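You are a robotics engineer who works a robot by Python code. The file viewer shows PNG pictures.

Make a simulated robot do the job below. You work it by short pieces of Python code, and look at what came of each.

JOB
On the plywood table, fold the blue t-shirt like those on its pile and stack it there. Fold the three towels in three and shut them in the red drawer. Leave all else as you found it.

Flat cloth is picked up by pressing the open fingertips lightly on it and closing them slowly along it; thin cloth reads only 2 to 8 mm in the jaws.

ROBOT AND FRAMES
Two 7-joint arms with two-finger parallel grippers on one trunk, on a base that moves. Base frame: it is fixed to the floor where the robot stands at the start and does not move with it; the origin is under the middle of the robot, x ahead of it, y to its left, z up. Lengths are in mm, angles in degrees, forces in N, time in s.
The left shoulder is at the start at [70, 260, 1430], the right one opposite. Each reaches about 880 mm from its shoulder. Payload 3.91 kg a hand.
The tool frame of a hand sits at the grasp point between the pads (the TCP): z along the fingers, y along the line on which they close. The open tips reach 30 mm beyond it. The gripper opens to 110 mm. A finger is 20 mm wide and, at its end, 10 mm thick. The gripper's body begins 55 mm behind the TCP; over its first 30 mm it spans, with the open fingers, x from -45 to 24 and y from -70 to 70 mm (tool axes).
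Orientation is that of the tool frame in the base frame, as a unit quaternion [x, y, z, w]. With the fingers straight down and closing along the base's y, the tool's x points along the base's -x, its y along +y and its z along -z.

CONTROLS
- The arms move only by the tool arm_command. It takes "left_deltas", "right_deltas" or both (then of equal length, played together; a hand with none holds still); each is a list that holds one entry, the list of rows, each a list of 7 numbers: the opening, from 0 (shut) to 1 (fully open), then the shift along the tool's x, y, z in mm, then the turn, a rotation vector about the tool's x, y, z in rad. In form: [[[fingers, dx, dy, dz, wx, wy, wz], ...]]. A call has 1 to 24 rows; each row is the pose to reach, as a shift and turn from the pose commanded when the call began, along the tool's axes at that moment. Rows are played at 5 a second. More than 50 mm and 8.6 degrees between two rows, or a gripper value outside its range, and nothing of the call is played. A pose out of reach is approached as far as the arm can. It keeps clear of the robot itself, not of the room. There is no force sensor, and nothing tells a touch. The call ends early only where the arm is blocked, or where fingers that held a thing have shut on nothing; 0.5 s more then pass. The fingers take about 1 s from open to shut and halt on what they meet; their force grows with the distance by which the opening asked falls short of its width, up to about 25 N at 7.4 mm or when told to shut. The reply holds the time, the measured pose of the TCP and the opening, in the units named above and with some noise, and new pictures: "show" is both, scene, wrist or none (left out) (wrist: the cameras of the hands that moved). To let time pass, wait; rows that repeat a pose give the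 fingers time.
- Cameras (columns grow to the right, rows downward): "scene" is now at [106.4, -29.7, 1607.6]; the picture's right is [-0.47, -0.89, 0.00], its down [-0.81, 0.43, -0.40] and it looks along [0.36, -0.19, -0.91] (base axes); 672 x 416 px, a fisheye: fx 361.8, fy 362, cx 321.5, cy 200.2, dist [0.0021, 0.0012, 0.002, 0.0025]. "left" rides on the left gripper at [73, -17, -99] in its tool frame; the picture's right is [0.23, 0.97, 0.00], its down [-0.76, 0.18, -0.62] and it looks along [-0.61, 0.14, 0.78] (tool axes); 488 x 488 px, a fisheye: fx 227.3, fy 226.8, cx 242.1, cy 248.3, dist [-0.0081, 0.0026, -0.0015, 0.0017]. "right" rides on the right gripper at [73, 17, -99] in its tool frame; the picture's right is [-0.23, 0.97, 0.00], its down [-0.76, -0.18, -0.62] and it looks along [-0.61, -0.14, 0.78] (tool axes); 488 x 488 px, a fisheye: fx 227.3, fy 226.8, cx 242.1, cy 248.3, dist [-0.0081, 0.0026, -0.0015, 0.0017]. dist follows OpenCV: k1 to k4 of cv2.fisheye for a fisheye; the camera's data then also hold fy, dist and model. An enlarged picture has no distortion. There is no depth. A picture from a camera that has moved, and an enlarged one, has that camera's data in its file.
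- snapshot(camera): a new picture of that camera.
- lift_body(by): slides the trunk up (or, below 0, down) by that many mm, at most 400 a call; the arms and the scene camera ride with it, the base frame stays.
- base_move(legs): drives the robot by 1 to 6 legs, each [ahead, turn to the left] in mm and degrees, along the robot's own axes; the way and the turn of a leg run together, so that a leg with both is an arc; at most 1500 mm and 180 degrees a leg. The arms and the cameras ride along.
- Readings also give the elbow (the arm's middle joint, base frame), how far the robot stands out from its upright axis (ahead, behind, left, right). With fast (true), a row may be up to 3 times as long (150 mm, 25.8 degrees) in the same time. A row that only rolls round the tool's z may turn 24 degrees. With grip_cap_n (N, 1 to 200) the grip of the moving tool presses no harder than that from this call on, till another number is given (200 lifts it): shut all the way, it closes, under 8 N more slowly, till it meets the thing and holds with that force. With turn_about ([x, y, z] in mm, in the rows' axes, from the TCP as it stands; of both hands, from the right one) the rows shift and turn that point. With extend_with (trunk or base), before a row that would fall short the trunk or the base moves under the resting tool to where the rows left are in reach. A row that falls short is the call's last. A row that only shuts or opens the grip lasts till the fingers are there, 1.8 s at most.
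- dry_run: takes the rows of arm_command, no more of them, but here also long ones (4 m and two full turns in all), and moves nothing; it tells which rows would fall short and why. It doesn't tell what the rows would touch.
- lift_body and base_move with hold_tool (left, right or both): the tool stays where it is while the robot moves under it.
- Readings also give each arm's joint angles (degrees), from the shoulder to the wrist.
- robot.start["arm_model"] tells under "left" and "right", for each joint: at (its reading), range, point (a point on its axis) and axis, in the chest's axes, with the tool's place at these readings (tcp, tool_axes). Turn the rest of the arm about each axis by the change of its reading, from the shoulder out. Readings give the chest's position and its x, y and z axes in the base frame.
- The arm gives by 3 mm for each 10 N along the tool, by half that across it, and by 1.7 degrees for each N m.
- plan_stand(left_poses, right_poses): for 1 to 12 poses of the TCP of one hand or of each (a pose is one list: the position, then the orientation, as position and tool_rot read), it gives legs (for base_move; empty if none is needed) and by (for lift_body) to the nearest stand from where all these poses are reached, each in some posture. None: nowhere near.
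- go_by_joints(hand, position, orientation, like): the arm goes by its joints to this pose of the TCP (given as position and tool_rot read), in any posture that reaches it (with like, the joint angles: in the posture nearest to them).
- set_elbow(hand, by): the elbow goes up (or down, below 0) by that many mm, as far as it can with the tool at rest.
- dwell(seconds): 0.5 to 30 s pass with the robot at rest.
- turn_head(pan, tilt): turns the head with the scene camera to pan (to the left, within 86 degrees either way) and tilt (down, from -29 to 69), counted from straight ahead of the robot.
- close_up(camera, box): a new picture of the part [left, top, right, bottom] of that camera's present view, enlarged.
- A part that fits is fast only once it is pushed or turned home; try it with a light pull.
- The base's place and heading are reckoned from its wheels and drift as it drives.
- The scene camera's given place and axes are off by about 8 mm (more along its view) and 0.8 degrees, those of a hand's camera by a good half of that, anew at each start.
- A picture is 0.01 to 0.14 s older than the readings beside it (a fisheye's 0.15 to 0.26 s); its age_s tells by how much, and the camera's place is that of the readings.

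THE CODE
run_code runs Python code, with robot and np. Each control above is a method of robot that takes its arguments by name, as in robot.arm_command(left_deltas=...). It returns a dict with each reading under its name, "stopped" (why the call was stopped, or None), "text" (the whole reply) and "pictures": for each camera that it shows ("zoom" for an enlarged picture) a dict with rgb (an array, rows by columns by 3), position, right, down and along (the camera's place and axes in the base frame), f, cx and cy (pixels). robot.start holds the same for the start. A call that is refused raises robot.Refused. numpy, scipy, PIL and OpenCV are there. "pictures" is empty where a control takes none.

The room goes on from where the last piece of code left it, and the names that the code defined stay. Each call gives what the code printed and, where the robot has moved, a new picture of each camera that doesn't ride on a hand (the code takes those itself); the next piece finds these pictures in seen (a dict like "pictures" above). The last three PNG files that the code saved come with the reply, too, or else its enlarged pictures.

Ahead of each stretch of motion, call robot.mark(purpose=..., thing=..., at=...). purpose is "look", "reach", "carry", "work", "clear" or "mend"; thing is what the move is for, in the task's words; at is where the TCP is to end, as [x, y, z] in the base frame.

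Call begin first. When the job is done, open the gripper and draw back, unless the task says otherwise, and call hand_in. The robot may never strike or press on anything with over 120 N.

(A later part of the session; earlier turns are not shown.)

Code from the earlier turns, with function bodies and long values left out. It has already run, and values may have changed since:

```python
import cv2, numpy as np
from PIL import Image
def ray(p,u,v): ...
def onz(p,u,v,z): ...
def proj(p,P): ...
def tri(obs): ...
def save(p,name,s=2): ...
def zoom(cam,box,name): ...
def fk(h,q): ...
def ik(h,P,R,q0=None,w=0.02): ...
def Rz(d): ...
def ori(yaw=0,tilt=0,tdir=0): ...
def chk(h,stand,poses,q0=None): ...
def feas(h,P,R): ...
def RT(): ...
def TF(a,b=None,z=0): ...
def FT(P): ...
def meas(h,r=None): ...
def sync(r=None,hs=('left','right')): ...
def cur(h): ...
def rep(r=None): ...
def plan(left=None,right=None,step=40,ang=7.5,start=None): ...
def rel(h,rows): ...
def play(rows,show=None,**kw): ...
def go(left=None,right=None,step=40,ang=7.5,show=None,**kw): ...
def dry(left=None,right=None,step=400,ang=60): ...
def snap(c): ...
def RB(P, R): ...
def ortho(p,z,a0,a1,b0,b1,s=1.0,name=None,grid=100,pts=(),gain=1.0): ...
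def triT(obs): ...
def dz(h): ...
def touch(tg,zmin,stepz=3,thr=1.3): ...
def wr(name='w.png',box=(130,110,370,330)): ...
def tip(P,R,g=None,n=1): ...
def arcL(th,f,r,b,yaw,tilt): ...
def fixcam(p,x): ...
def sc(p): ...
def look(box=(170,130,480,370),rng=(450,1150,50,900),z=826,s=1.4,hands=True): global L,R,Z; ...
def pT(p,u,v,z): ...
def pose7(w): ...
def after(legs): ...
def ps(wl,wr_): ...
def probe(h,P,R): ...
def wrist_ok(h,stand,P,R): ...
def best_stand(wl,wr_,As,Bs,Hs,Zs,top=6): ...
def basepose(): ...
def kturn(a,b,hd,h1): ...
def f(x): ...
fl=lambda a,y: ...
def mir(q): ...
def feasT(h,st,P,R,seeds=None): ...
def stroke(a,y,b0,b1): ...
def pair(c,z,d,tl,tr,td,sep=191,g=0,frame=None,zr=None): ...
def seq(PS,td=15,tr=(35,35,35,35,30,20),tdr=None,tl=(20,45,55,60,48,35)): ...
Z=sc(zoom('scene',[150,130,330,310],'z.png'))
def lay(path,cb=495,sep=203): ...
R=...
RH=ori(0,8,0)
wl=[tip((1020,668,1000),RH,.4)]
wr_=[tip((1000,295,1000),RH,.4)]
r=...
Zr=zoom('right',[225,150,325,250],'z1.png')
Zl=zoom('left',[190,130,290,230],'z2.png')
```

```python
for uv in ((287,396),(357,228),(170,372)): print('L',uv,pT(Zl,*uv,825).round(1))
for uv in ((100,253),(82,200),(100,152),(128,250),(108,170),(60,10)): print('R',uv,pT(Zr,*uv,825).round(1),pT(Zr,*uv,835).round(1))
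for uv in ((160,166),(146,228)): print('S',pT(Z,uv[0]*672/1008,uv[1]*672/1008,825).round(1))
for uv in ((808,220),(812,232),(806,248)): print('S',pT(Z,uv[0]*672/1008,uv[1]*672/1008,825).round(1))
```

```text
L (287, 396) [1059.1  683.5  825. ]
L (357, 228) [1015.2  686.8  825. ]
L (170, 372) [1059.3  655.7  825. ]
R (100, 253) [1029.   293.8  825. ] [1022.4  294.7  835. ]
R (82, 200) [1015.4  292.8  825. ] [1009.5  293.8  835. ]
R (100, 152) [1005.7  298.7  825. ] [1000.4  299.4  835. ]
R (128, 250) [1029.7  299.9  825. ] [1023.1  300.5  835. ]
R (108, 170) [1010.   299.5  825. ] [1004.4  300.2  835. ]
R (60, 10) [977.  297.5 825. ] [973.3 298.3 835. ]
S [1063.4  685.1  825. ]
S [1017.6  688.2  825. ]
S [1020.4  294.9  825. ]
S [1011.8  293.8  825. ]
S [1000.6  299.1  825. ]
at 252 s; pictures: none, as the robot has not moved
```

```python
robot.mark(purpose='mend',thing='blue t-shirt',at=TF(1042,657,851).tolist())
R0=ori(0)
pl=np.array([1042,657,851.]); pr=np.array([1018,267,851.])
r=go([(pl+[0,0,15],R0,.4),(pl,None,None,2)],[(pr+[0,0,15],R0,.4),(pr,None,None,2)],step=25)
wr('w0.png',(150,120,350,300))
r=go([(pl+[0,-14,0],None,0,8),(pl+[0,-14,0],None,0,1),(pl+[5,40,18],None,0,4)],[(pr+[5,-40,0],None,None,8),(pr+[5,-42,0],None,None,1),(pr+[8,-50,0],None,None,4)])
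look(box=(220,150,450,380),rng=(600,1220,150,850),z=828,s=1.4)
```

```text
left T [1042.3  657.   852.5] dev [ 0.3 -0.   1.5] angdev 0.3 w 44.2 q [76, 6, -111, 47, -64, 4, 135]
right T [1018.2  267.4  853.5] dev [0.2 0.4 2.5] angdev 0.5 w 44.6 q [76, 20, -108, 62, -63, -1, 134]
t 253.6 base T [425.8 506.9] hd -0.6 chest z 1319.3 stopped None
left T [1046.3  695.5  868.3] dev [-0.7 -1.5 -0.7] angdev 0.4 w 4.1 q [79, 12, -111, 53, -64, 5, 134]
right T [1026.1  219.1  852.8] dev [0.1 2.1 1.8] angdev 0.7 w 45.1 q [77, 24, -111, 60, -61, 3, 129]
t 256.8 base T [425.8 506.9] hd -0.6 chest z 1317.8 stopped None
at 257 s; pictures: scene, z.png, o.png, w.png
```

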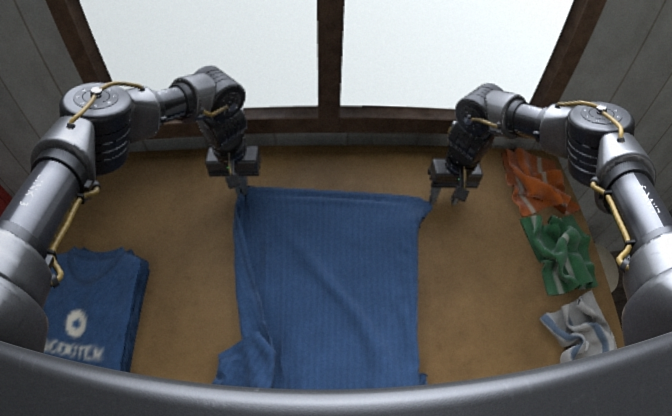

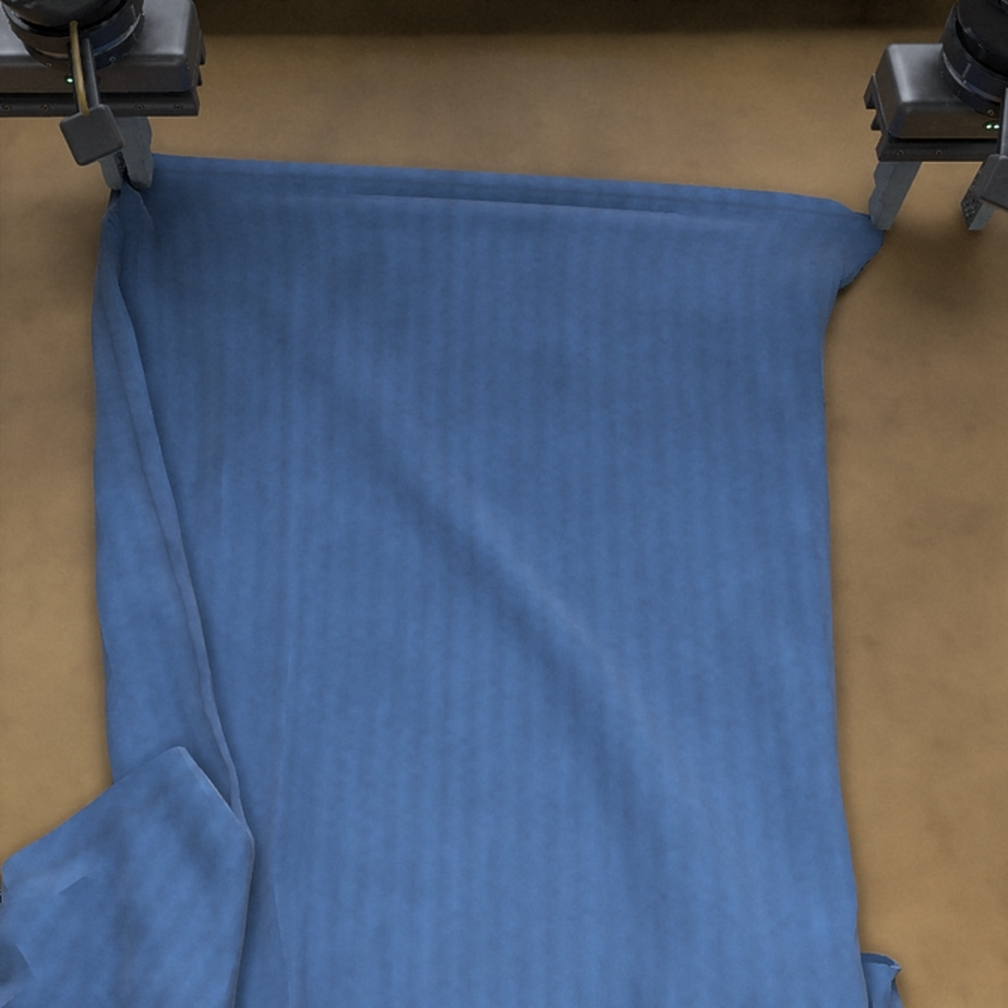

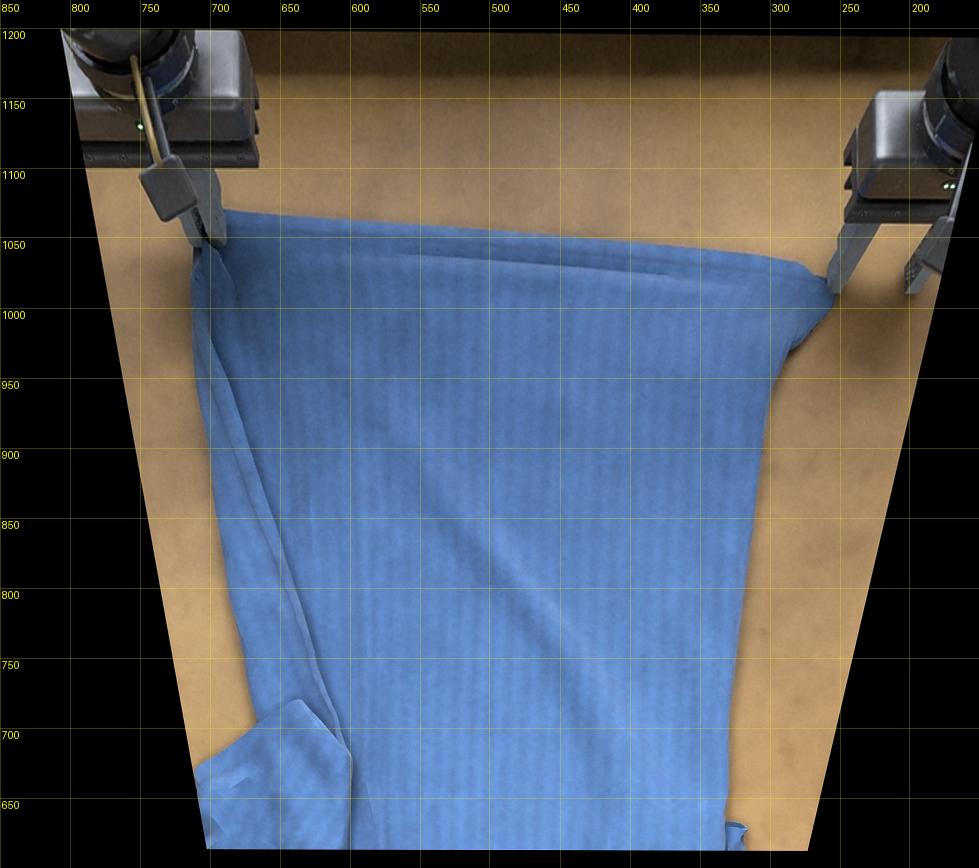

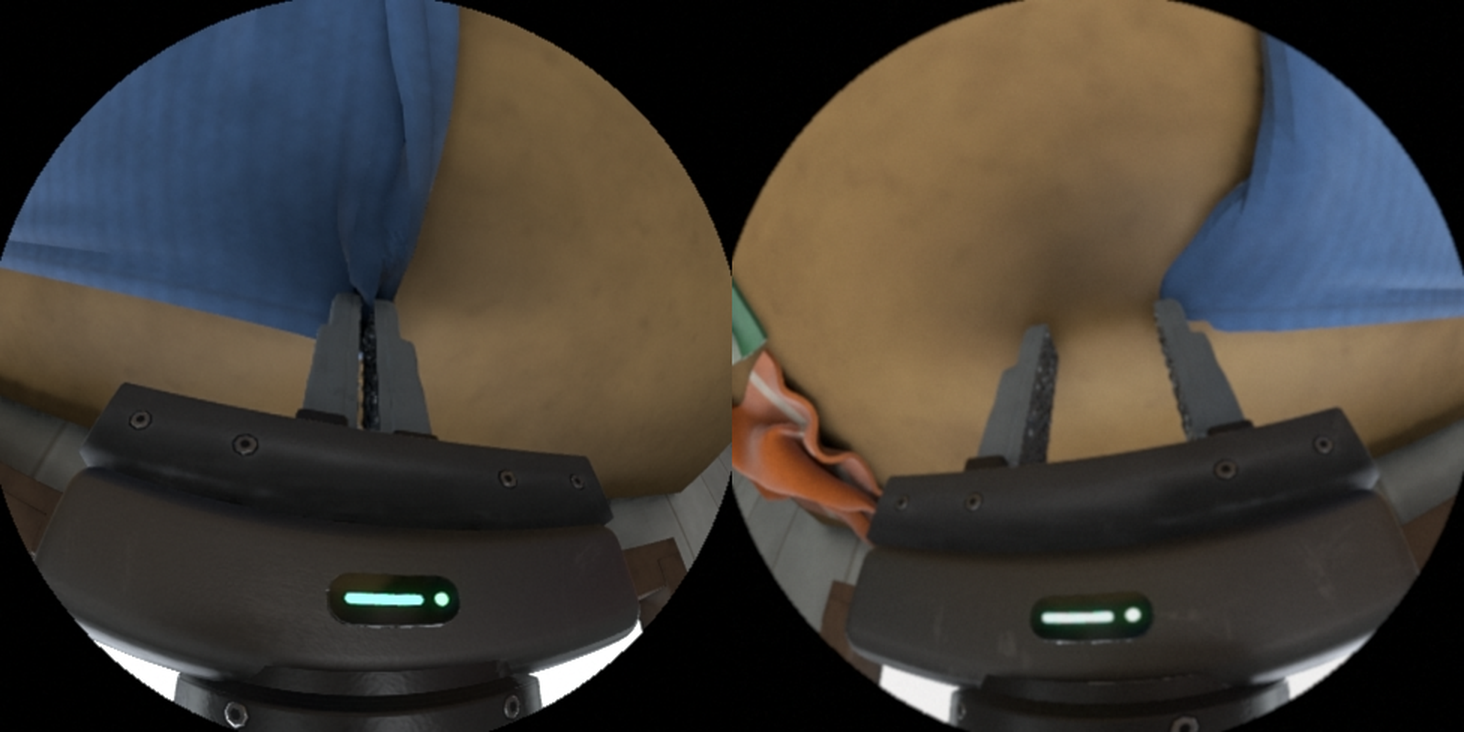

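```python
pl=np.array([1047,688,866.])
r=go([(pl,None,0,1),(pl,None,0,1),(pl,None,0,2)],[(np.array([1026,217,853.]),None,None,1),(np.array([1024,222,872.]),None,None,1),(np.array([1016,274,872.]),None,None,2)])
R=snap('right'); ortho(R,825,900,1100,200,400,3,'o.png',grid=25,gain=1.5); save(R,'w.png',1.5)
```

```text
left T [1048.6  687.9  864.2] dev [ 1.6 -0.1 -1.8] angdev 0.3 w 4.1 q [78, 10, -111, 51, -64, 5, 134]
right T [1017.2  274.3  870.4] dev [ 1.2  0.3 -1.6] angdev 0.2 w 44.6 q [78, 20, -108, 65, -66, -1, 136]
t 259.4 base T [425.8 506.9] hd -0.6 chest z 1317.8 stopped None
at 259 s; pictures: scene, o.png, w.png
```

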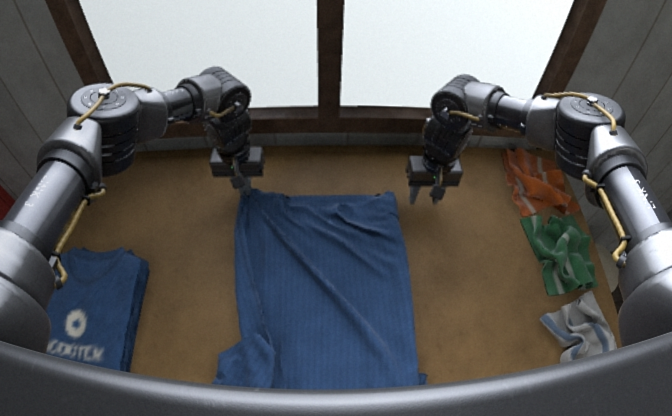

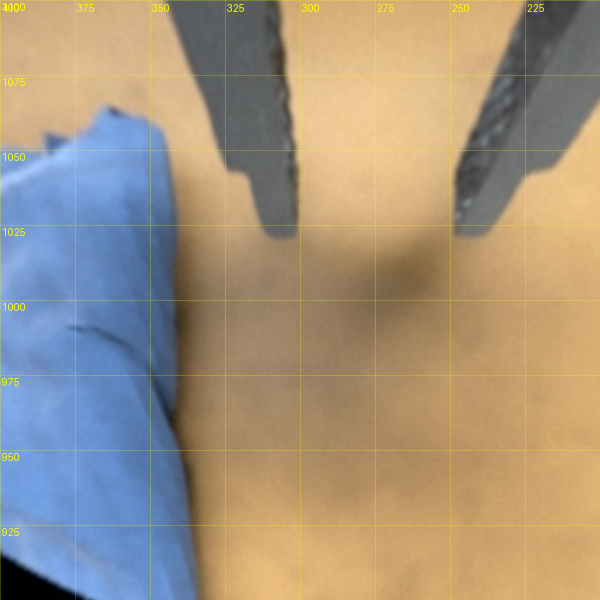

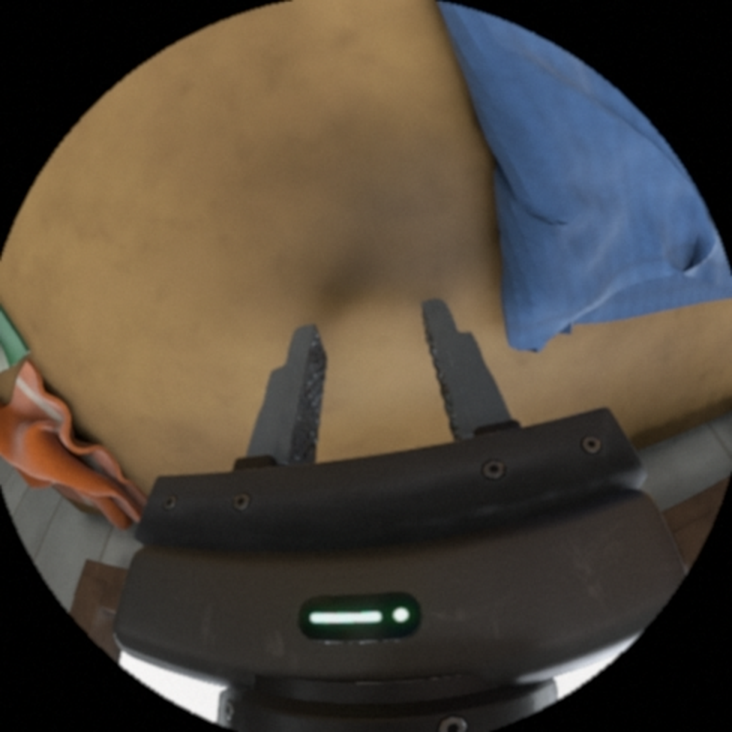

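```python
Z=sc(zoom('scene',[320,170,430,280],'z.png'))
Zr=zoom('right',[310,110,450,250],'z1.png')
Z2=sc(robot.close_up(camera='scene',box=[220,150,450,380])['pictures']['zoom']); ortho(Z2,828,600,1220,150,850,1.4,'o.png',grid=50,gain=1.3);
```

```text
at 259 s; pictures: z.png, z1.png, o.png
```

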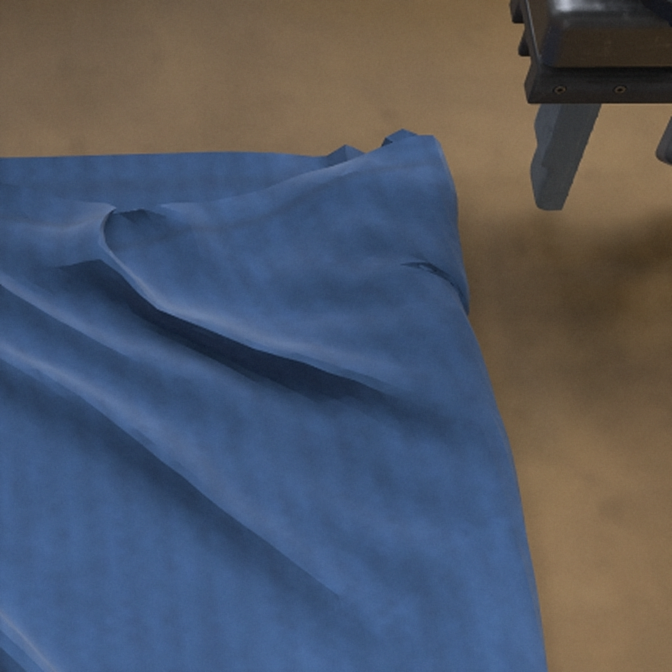

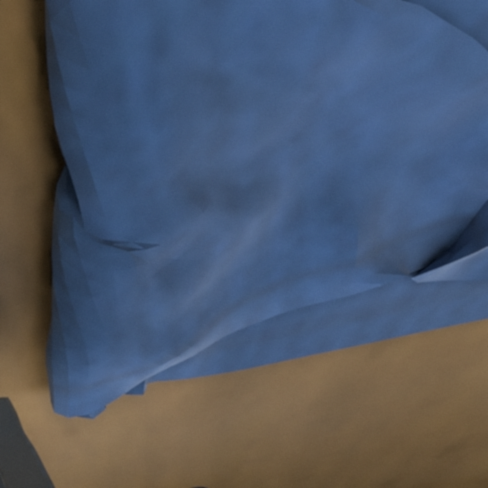

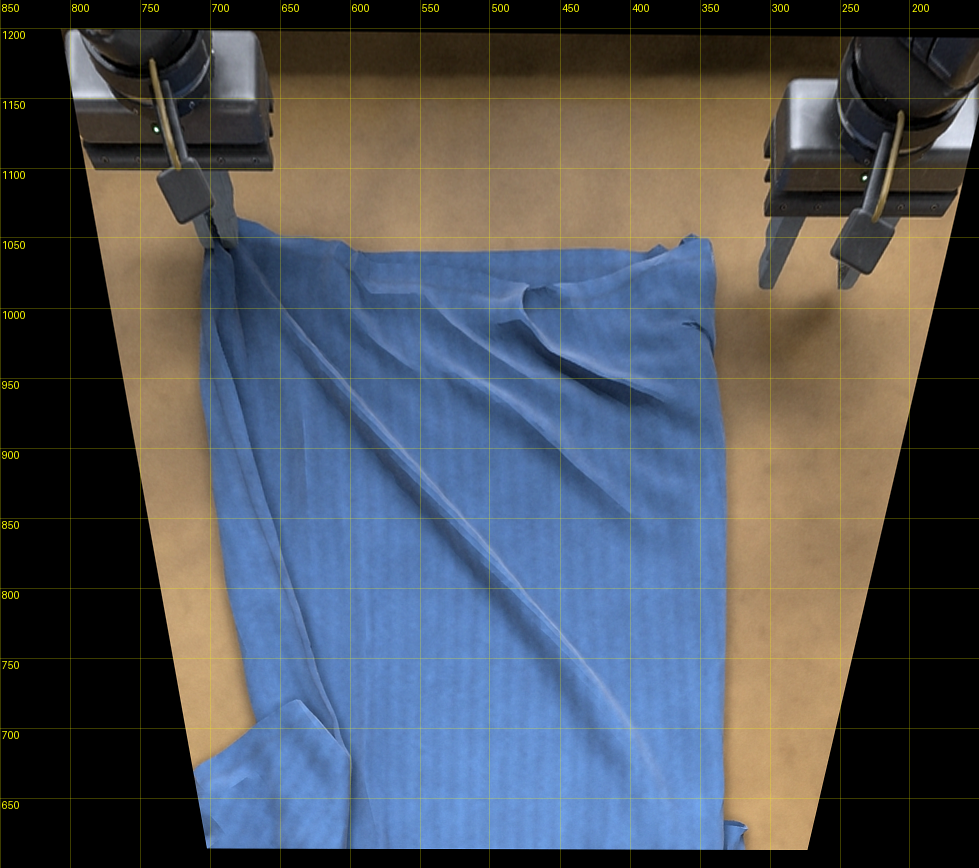

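```python
robot.mark(purpose='mend',thing='blue t-shirt',at=TF(1022,366,856).tolist())
pr=np.array([1020,366,856.])
r=go(None,[(pr+[0,-30,40],None,.36),(pr+[0,0,25],None,.36),(pr+[0,0,3],None,None,2)],step=30)
touch({'right':pr},zmin=850,stepz=2,thr=1.2)
pr=cur('right')[0]
r=go(None,[(pr+[0,12,0],None,0,8),(pr+[0,12,0],None,0,1)])
r=go([((1020,690,990),None,0)],[((1010,360,990),None,0)],step=25)
look(box=(220,110,450,340),rng=(600,1220,150,850),z=828,s=1.4)
```

```text
left T [1048.4  688.6  864.7] dev [ 1.4  0.6 -1.3] angdev 0.3 w 4.1 q [78, 10, -111, 51, -64, 5, 134]
right T [1021.7  366.7  857.9] dev [ 1.7  0.7 -1.1] angdev 0.3 w 38.6 q [76, 7, -108, 56, -66, 0, 140]
t 261.3 base T [425.8 506.9] hd -0.6 chest z 1316.8 stopped None
right 856.0 lag -0.5 None
right 854.0 lag 0.5 None
right 852.0 lag 2.1 None
left T [1047.8  688.6  865.1] dev [ 0.8  0.6 -0.9] angdev 0.3 w 4.1 q [78, 10, -111, 51, -64, 5, 134]
right T [1022.1  377.7  854.4] dev [ 2.1 -0.3  2.4] angdev 0.3 w 7.9 q [76, 5, -108, 53, -66, 0, 140]
t 265.1 base T [425.8 506.9] hd -0.6 chest z 1316.8 stopped None
left T [1020.8  689.7  989.2] dev [ 0.8 -0.3 -0.8] angdev 0.3 w 4.1 q [92, 18, -110, 77, -72, 6, 149]
right T [1010.5  360.5  989.1] dev [ 0.5  0.5 -0.9] angdev 0.3 w 6.2 q [92, 13, -110, 77, -72, 6, 154]
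t 267.2 base T [425.8 506.9] hd -0.6 chest z 1318.7 stopped None
at 267 s; pictures: scene, z.png, o.png, w.png
```

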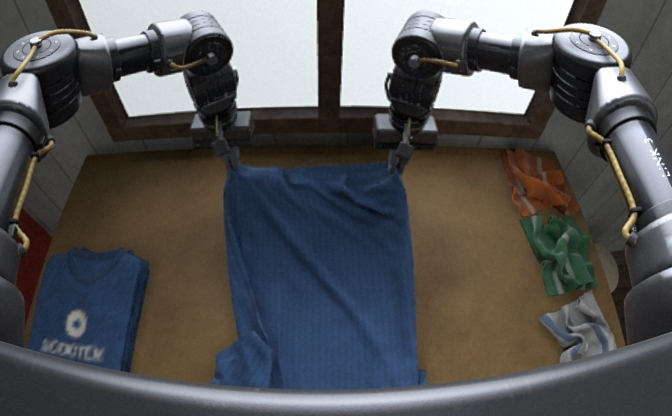

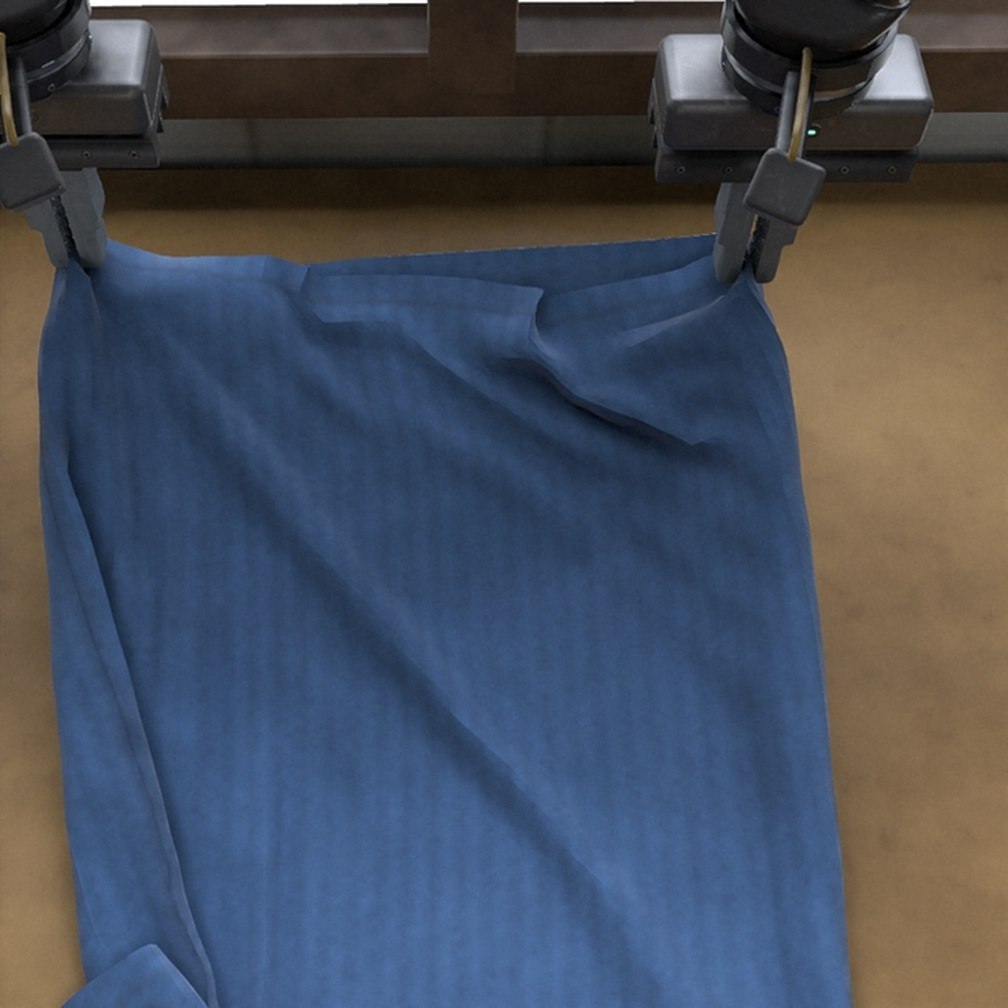

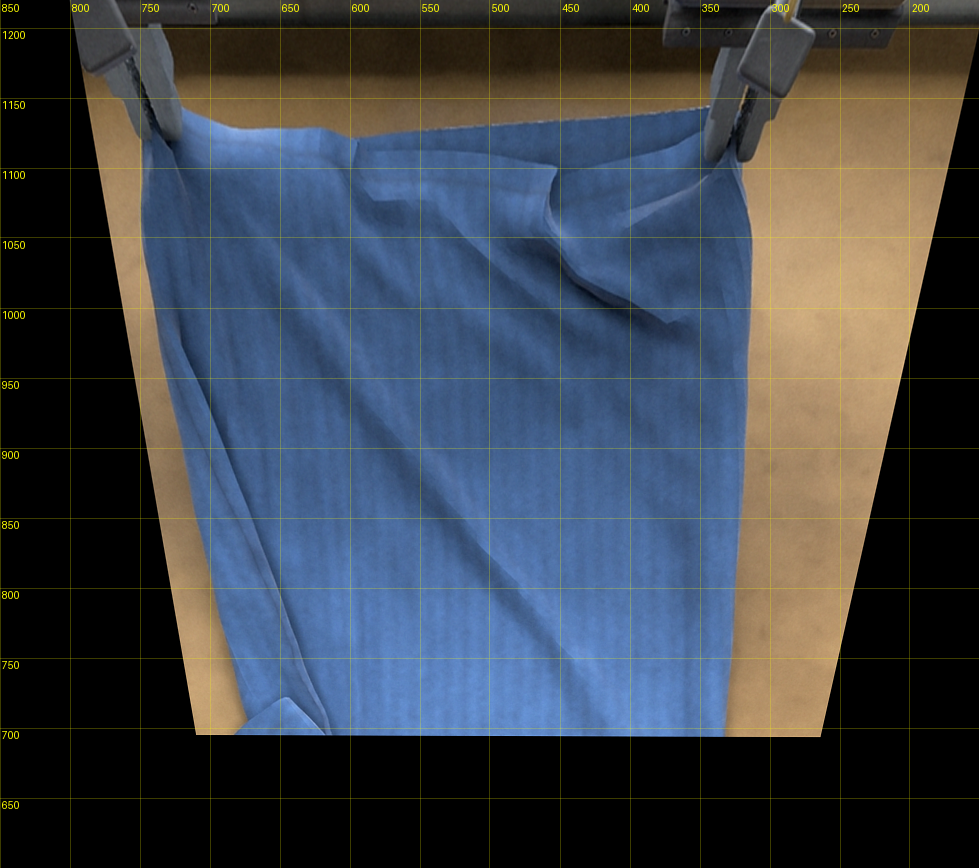

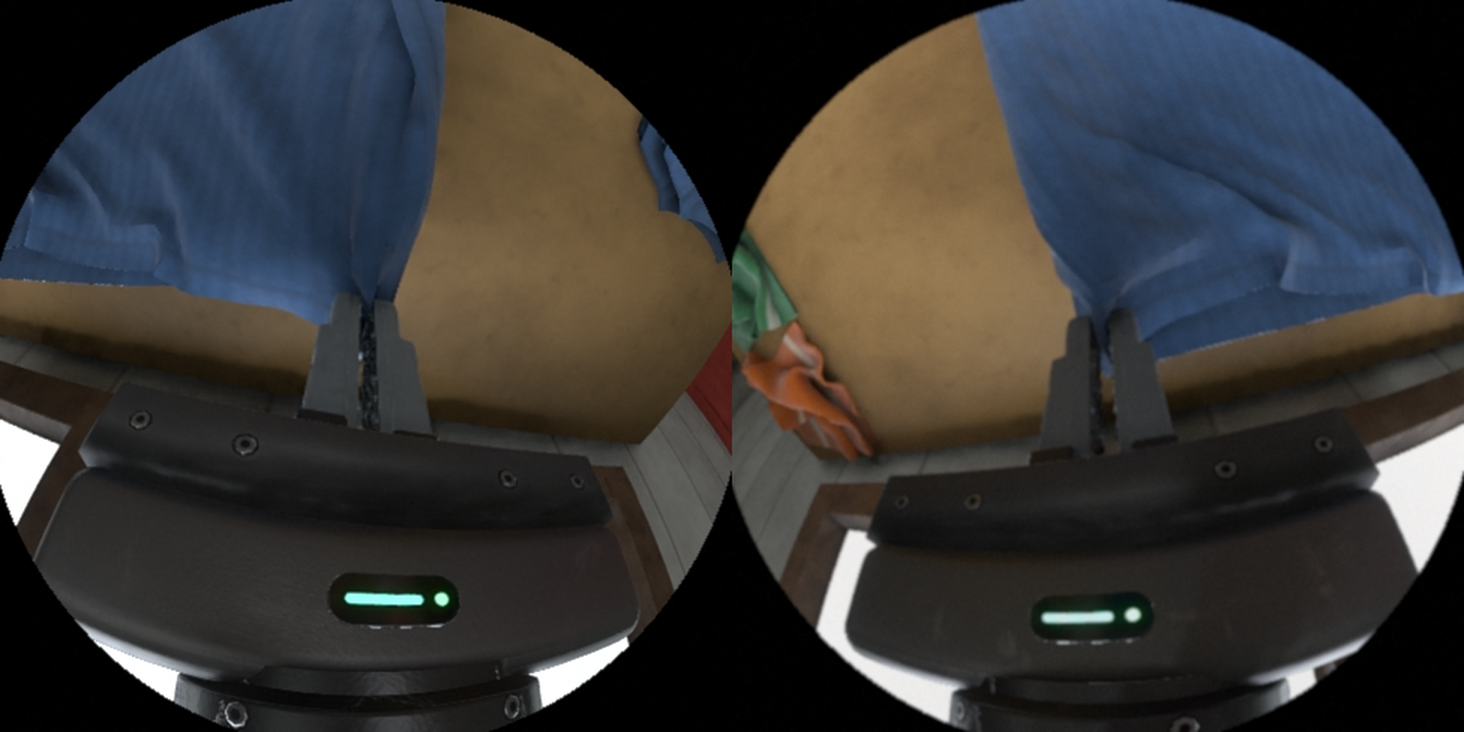

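```python
robot.mark(purpose='mend',thing='blue t-shirt',at=TF(750,370,868).tolist())
wl=[((900,688,1000),None,0),((820,686,935),None,0),((745,684,872),None,0)]
wr_=[((895,364,1000),None,0),((815,366,935),None,0),((740,368,872),None,0)]
r=dry(wl,wr_,step=40)
if 'every row' in r['text']:
    r=go(wl,wr_,step=30)
    r=go(None,[((735,368,870),None,.3,3),((730,362,915),None,.33,2),((760,230,950),ori(0),.36)],step=35)
    look(box=(270,215,450,395),rng=(600,1000,250,750),z=832,s=2)
```

```text
left hand would fall short: row 5, 6, 7, 8, 9, 10 (row 5: joint 5, 7 at its end (1 is at the shoulder); short by 24.0 mm and 0.0 degrees; another posture of the arm reaches the last pose; with extend_with the robot looks for a place from which the rows are in reach)
right hand would fall short: row 4, 5, 6, 7, 8, 9, 10 (row 4: joint 5, 7 at its end (1 is at the shoulder); short by 14.0 mm and 0.0 degrees; another posture of the arm reaches the last pose; with extend_with the robot looks for a place from which the rows are in reach)
at 267 s; pictures: scene
```

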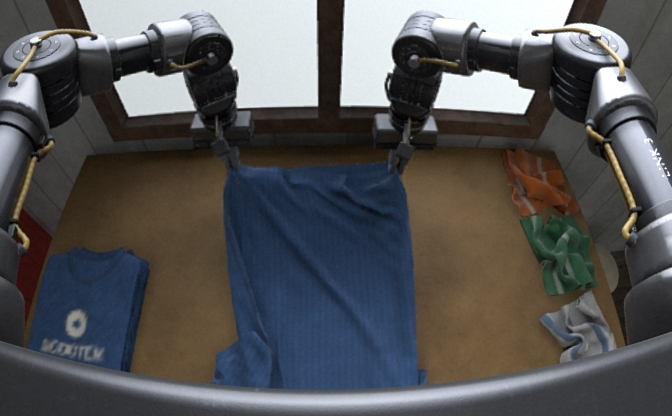

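```python
wl=[((900,688,1000),ori(-18),0),((820,686,935),ori(-28),0),((745,684,872),ori(-35),0)]
wr_=[((895,364,1000),ori(18),0),((815,366,935),ori(28),0),((740,368,872),ori(35),0)]
r=dry(wl,wr_,step=40)
if 'every row' in r['text']:
    r=go(wl,wr_,step=30)
    r=go(None,[((735,368,870),None,.3,3),((730,362,915),None,.33,2),((770,220,950),ori(35),.36)],step=35)
    look(box=(270,215,450,395),rng=(600,1000,250,750),z=832,s=2)
```

```text
every row is in reach
left T [745.9 683.7 871.1] dev [ 0.9 -0.3 -0.9] angdev 0.3 w 3.8 q [77, 22, -120, 127, -68, -30, 157]
right T [741.6 369.2 870.5] dev [ 1.6  1.2 -1.5] angdev 0.5 w 6.0 q [77, 14, -121, 124, -68, -29, 163]
t 270.4 base T [425.9 506.9] hd -0.6 chest z 1316.2 stopped None
left T [746.1 683.6 871.4] dev [ 1.1 -0.4 -0.6] angdev 0.4 w 3.8 q [77, 22, -120, 127, -68, -30, 157]
right T [770.3 220.4 948.6] dev [ 0.3  0.4 -1.4] angdev 0.4 w 39.4 q [89, 44, -118, 135, -69, -20, 142]
t 273.1 base T [425.8 506.9] hd -0.6 chest z 1316.1 stopped None
at 273 s; pictures: scene, z.png, o.png, w.png
```

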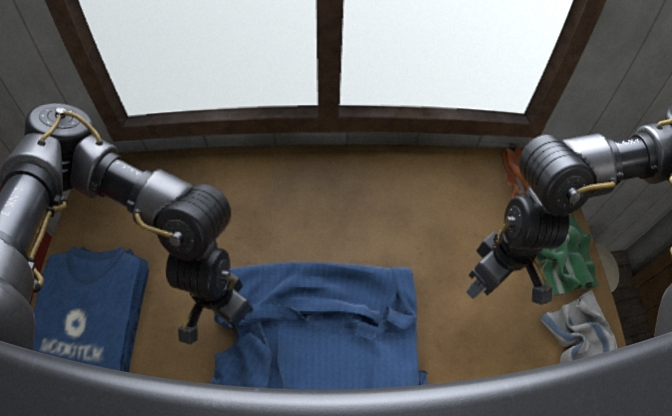

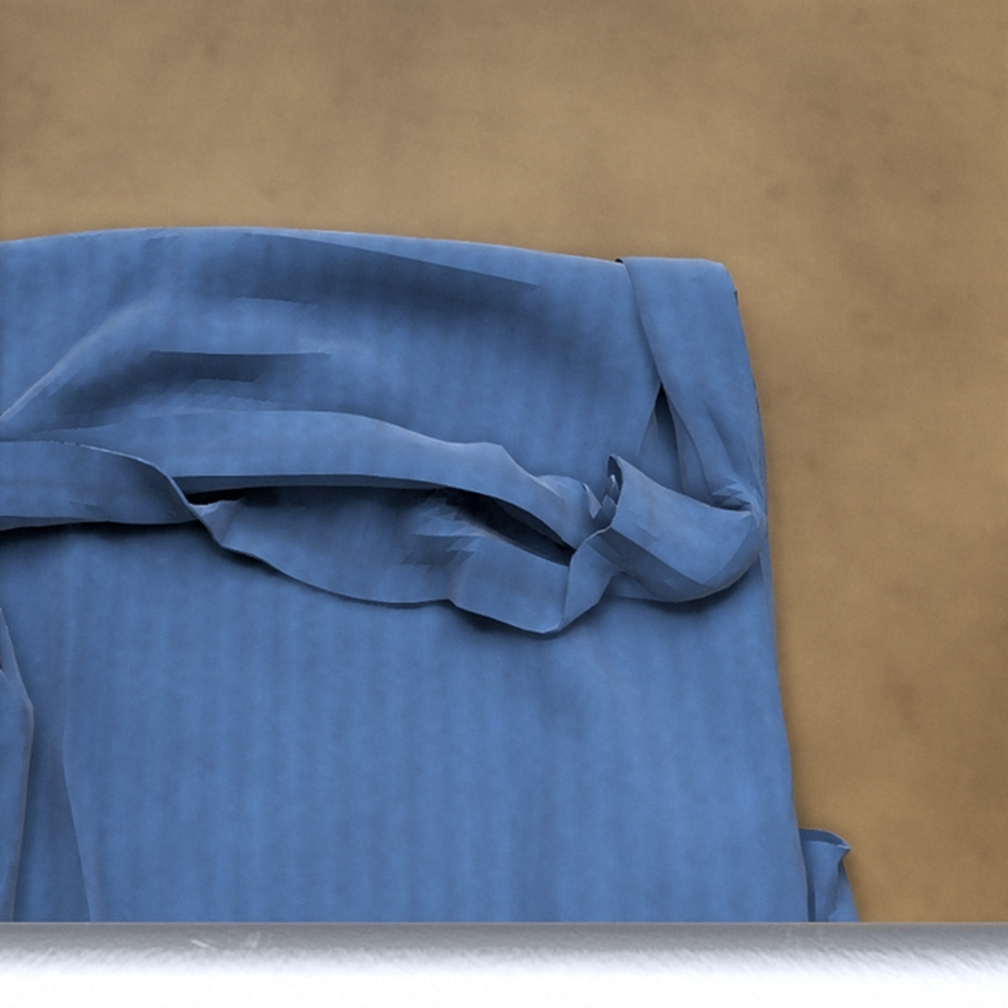

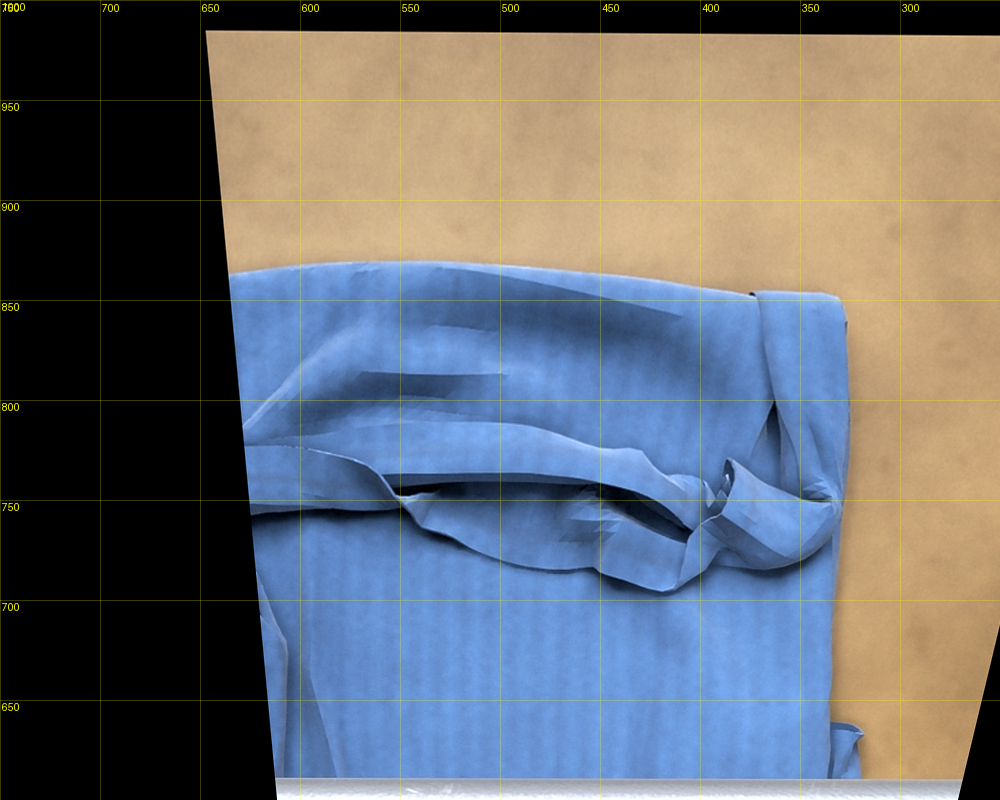

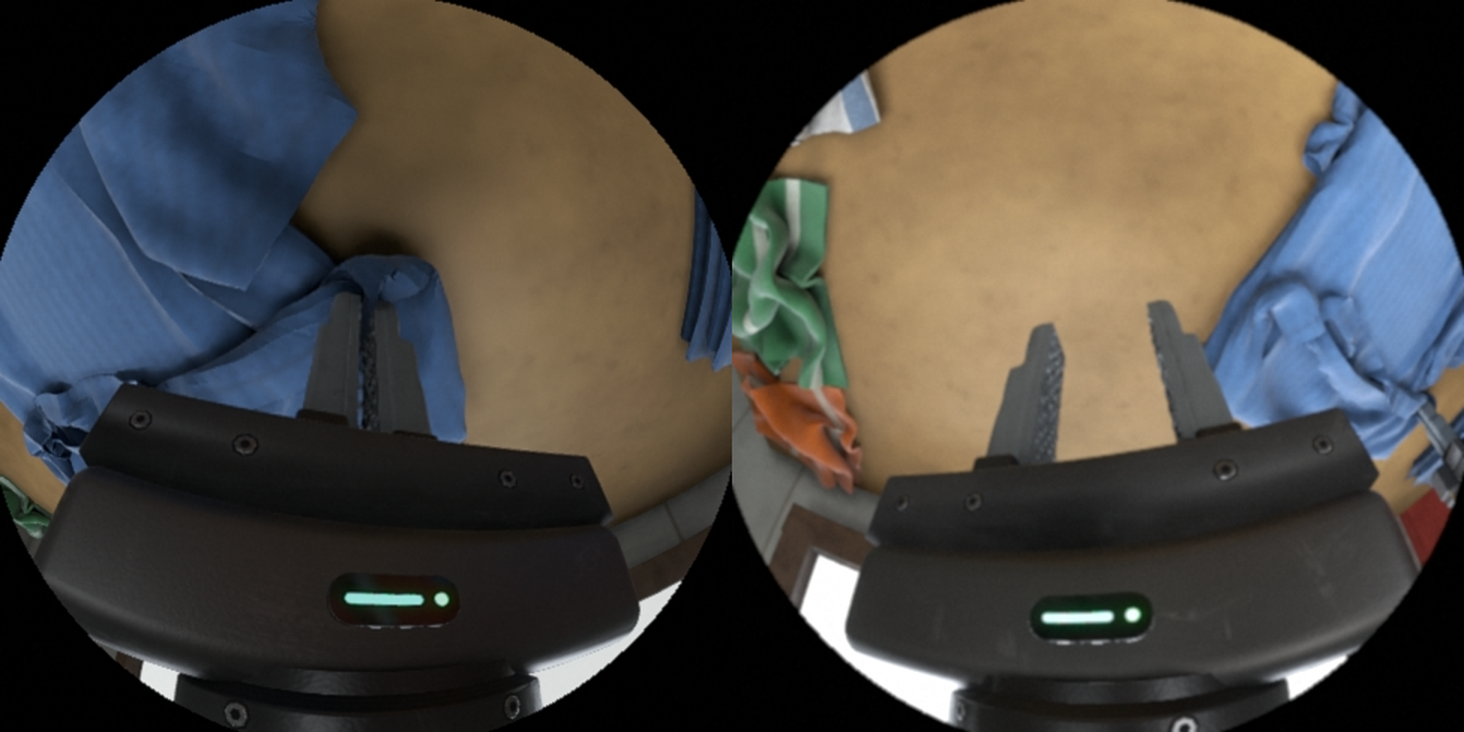

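```python
Z1=sc(zoom('scene',[360,280,430,350],'z1.png'))
Z2=zoom('right',[310,150,440,280],'z2.png')
Z3=sc(zoom('scene',[210,250,330,370],'z3.png'))
```

```text
at 273 s; pictures: z1.png, z2.png, z3.png
```

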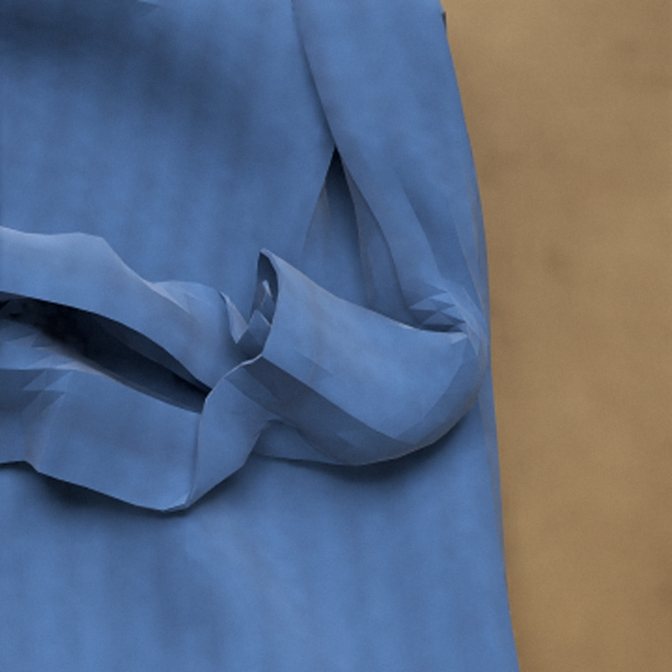

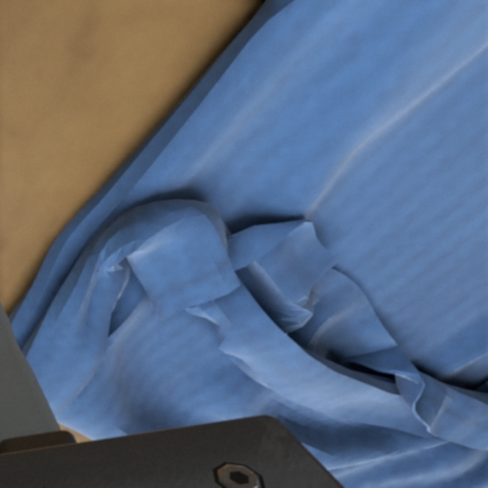

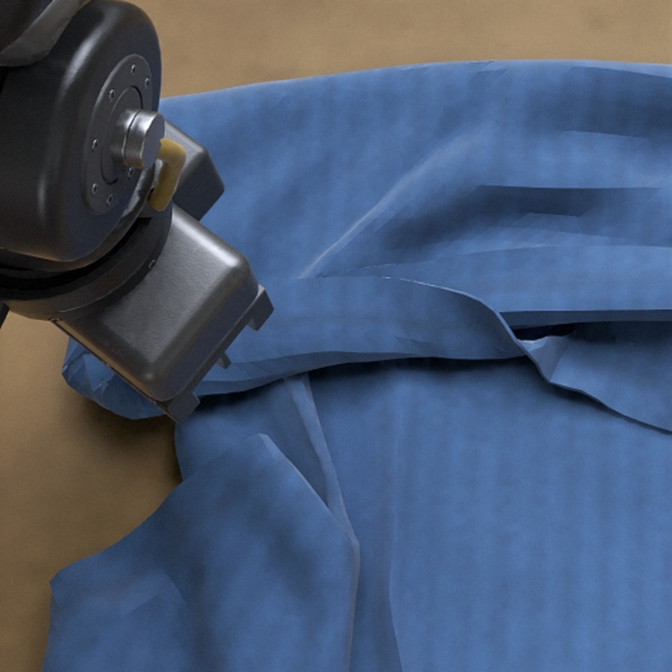

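```python
robot.mark(purpose='mend',thing='blue t-shirt',at=TF(742,742,864).tolist())
r=go([((745,712,874),None,0),((738,745,862),None,0),((732,750,862),None,.36,3),((722,758,885),None,.4),((722,760,960),None,.4)],None,step=30)
r=robot.base_move(legs=[[-200,30.6]]); sync(r); rep()
look(box=(200,170,440,400),rng=(450,950,280,860),z=828,s=1.7)
```

```text
left T [724.2 760.3 955.4] dev [ 2.2  0.3 -4.6] angdev 0.2 w 44.4 q [103, 24, -147, 144, -45, -30, 156]
right T [770.6 221.3 948.3] dev [ 0.6  1.3 -1.7] angdev 0.3 w 39.4 q [89, 44, -118, 135, -69, -20, 142]
t 276.0 base T [425.8 506.9] hd -0.6 chest z 1317.4 stopped None
left T [364.2 823.1 955.4] dev [0. 0. 0.] angdev 0.0 w 44.4 q [103, 24, -147, 144, -45, -29, 155]
right T [670.6 377.4 948.7] dev [0. 0. 0.] angdev 0.0 w 39.4 q [89, 43, -118, 135, -69, -20, 143]
t 278.3 base T [227.3 455.5] hd 29.1 chest z 1317.5 stopped None
at 278 s; pictures: scene, z.png, o.png, w.png
```

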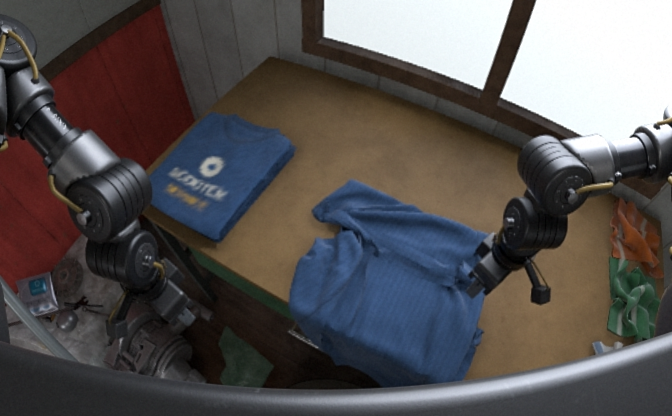

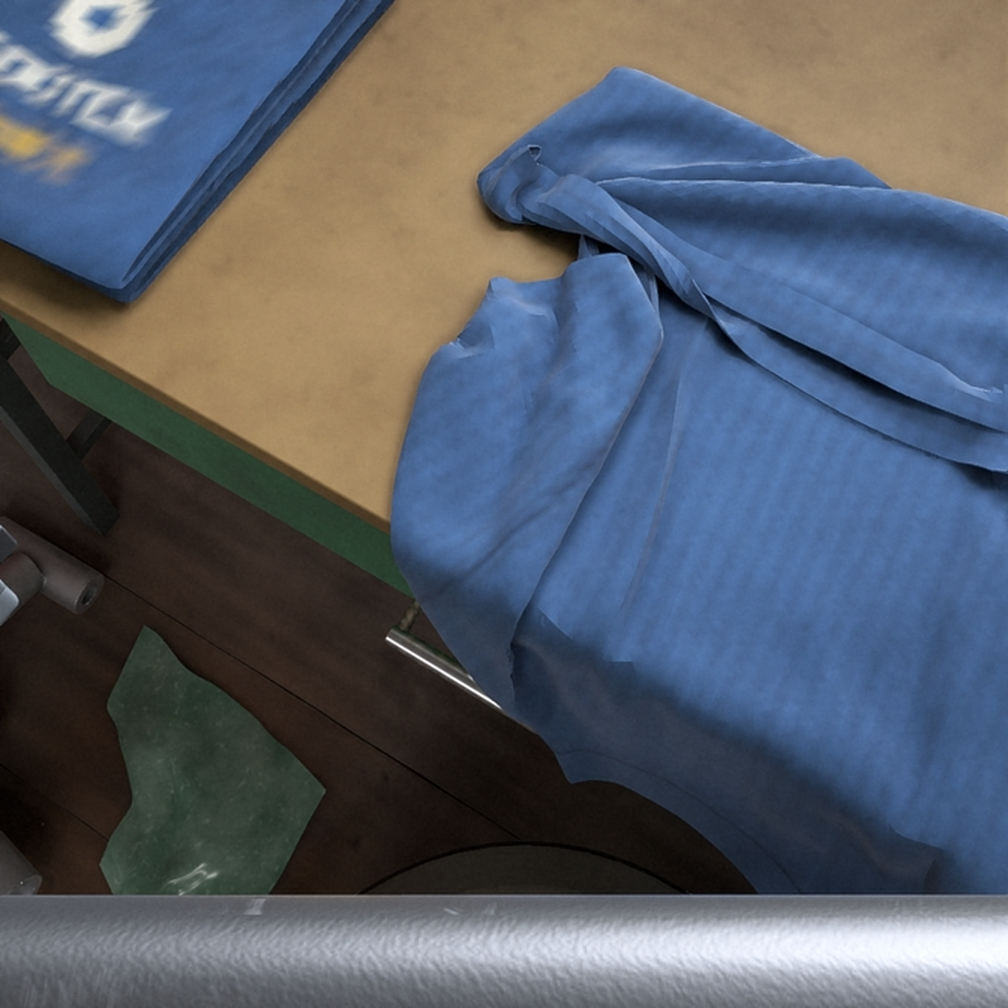

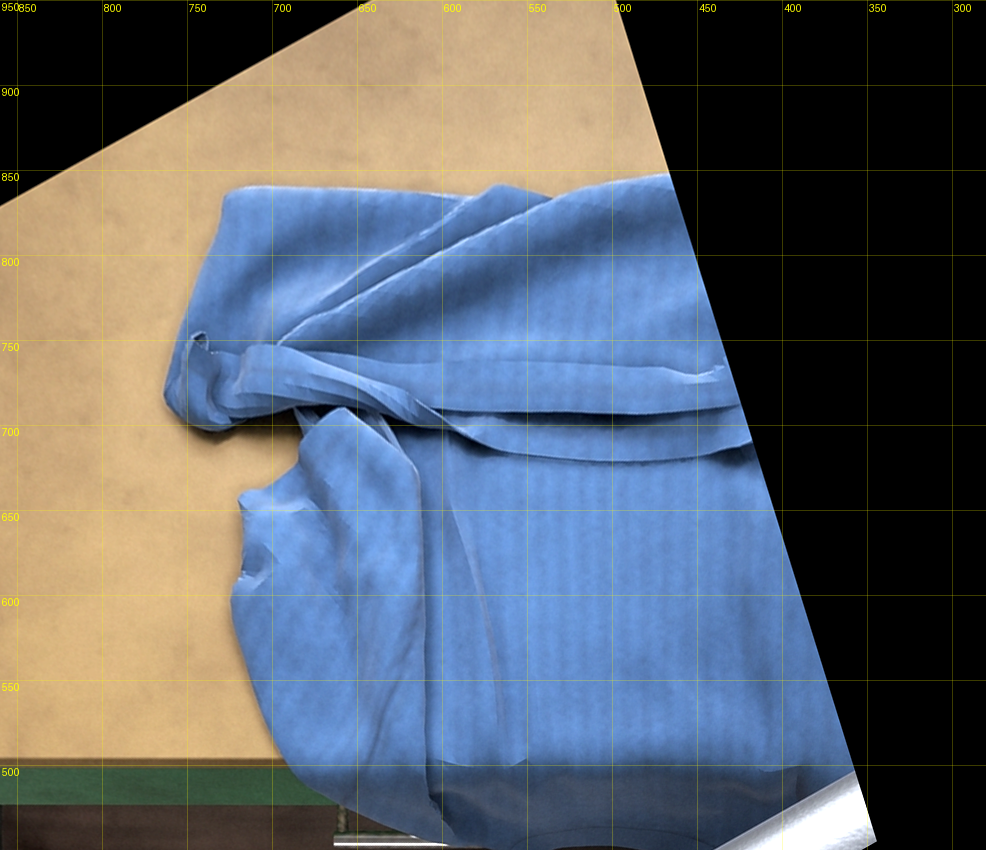

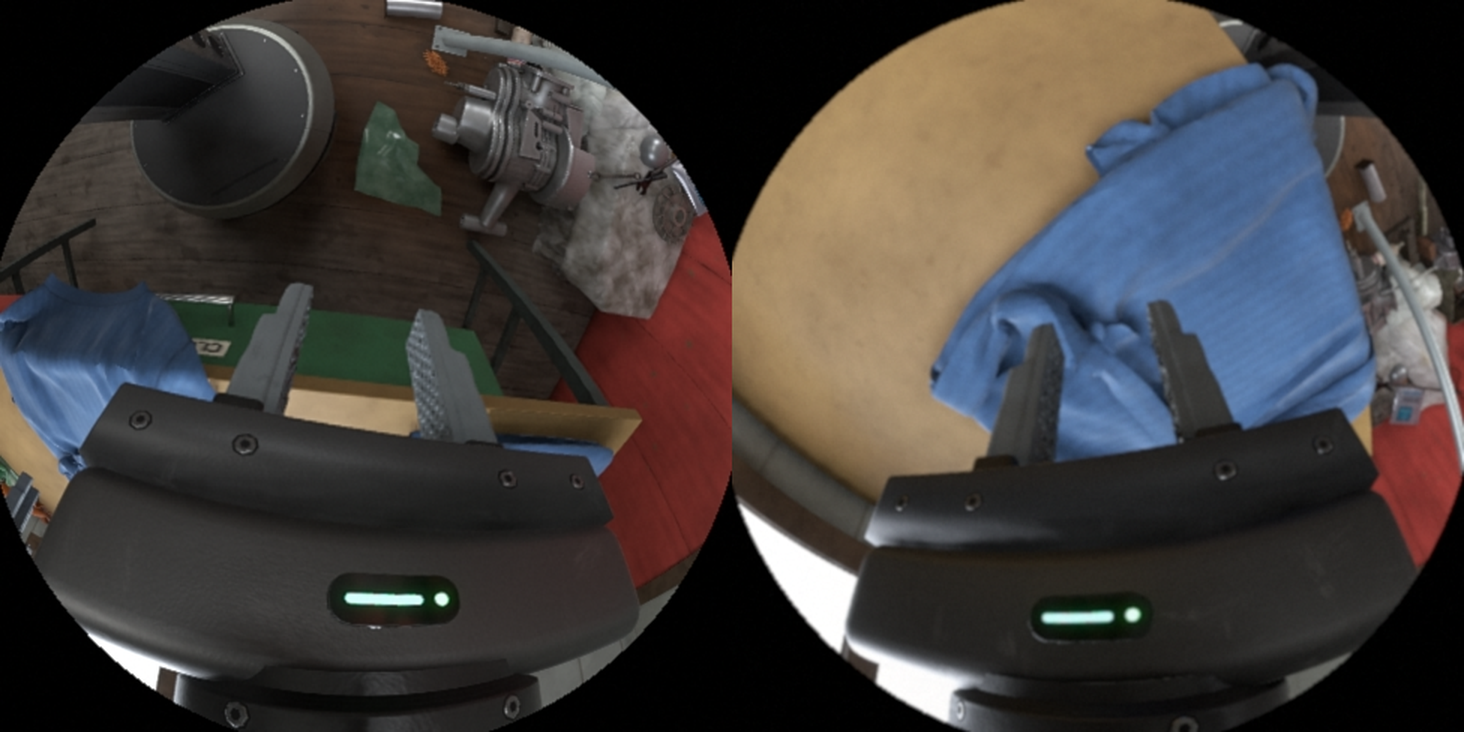

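```python
wl=[((515,672,895),ori(-5),.4)]
wr_=[((735,715,935),ori(45),.45)]
r=dry(wl,wr_,step=40,ang=10)
if 'every row' in r['text']:
    robot.mark(purpose='mend',thing='blue t-shirt',at=TF(515,672,895).tolist())
    Z0=Z
    r=go(wl,wr_,step=35)
    L=snap('left'); R=snap('right')
    Zr=zoom('right',[170,120,320,270],'z1.png')
    ortho(L,826,450,650,600,800,3,'o.png',grid=25,gain=1.3)
    Image.fromarray(np.hstack([L['rgb'],R['rgb']])).resize((1464,732),Image.LANCZOS).save('w.png')
```

```text
every row is in reach
left T [515.6 672.2 894.3] dev [ 0.6  0.2 -0.7] angdev 0.1 w 44.4 q [85, 1, -121, 113, -63, -16, 166]
right T [735.4 715.4 934. ] dev [ 0.4  0.4 -1. ] angdev 0.1 w 49.9 q [86, -4, -112, 63, -68, 7, 144]
t 281.4 base T [227.5 455.6] hd 29.1 chest z 1317.8 stopped None
at 281 s; pictures: scene, z1.png, o.png, w.png
```

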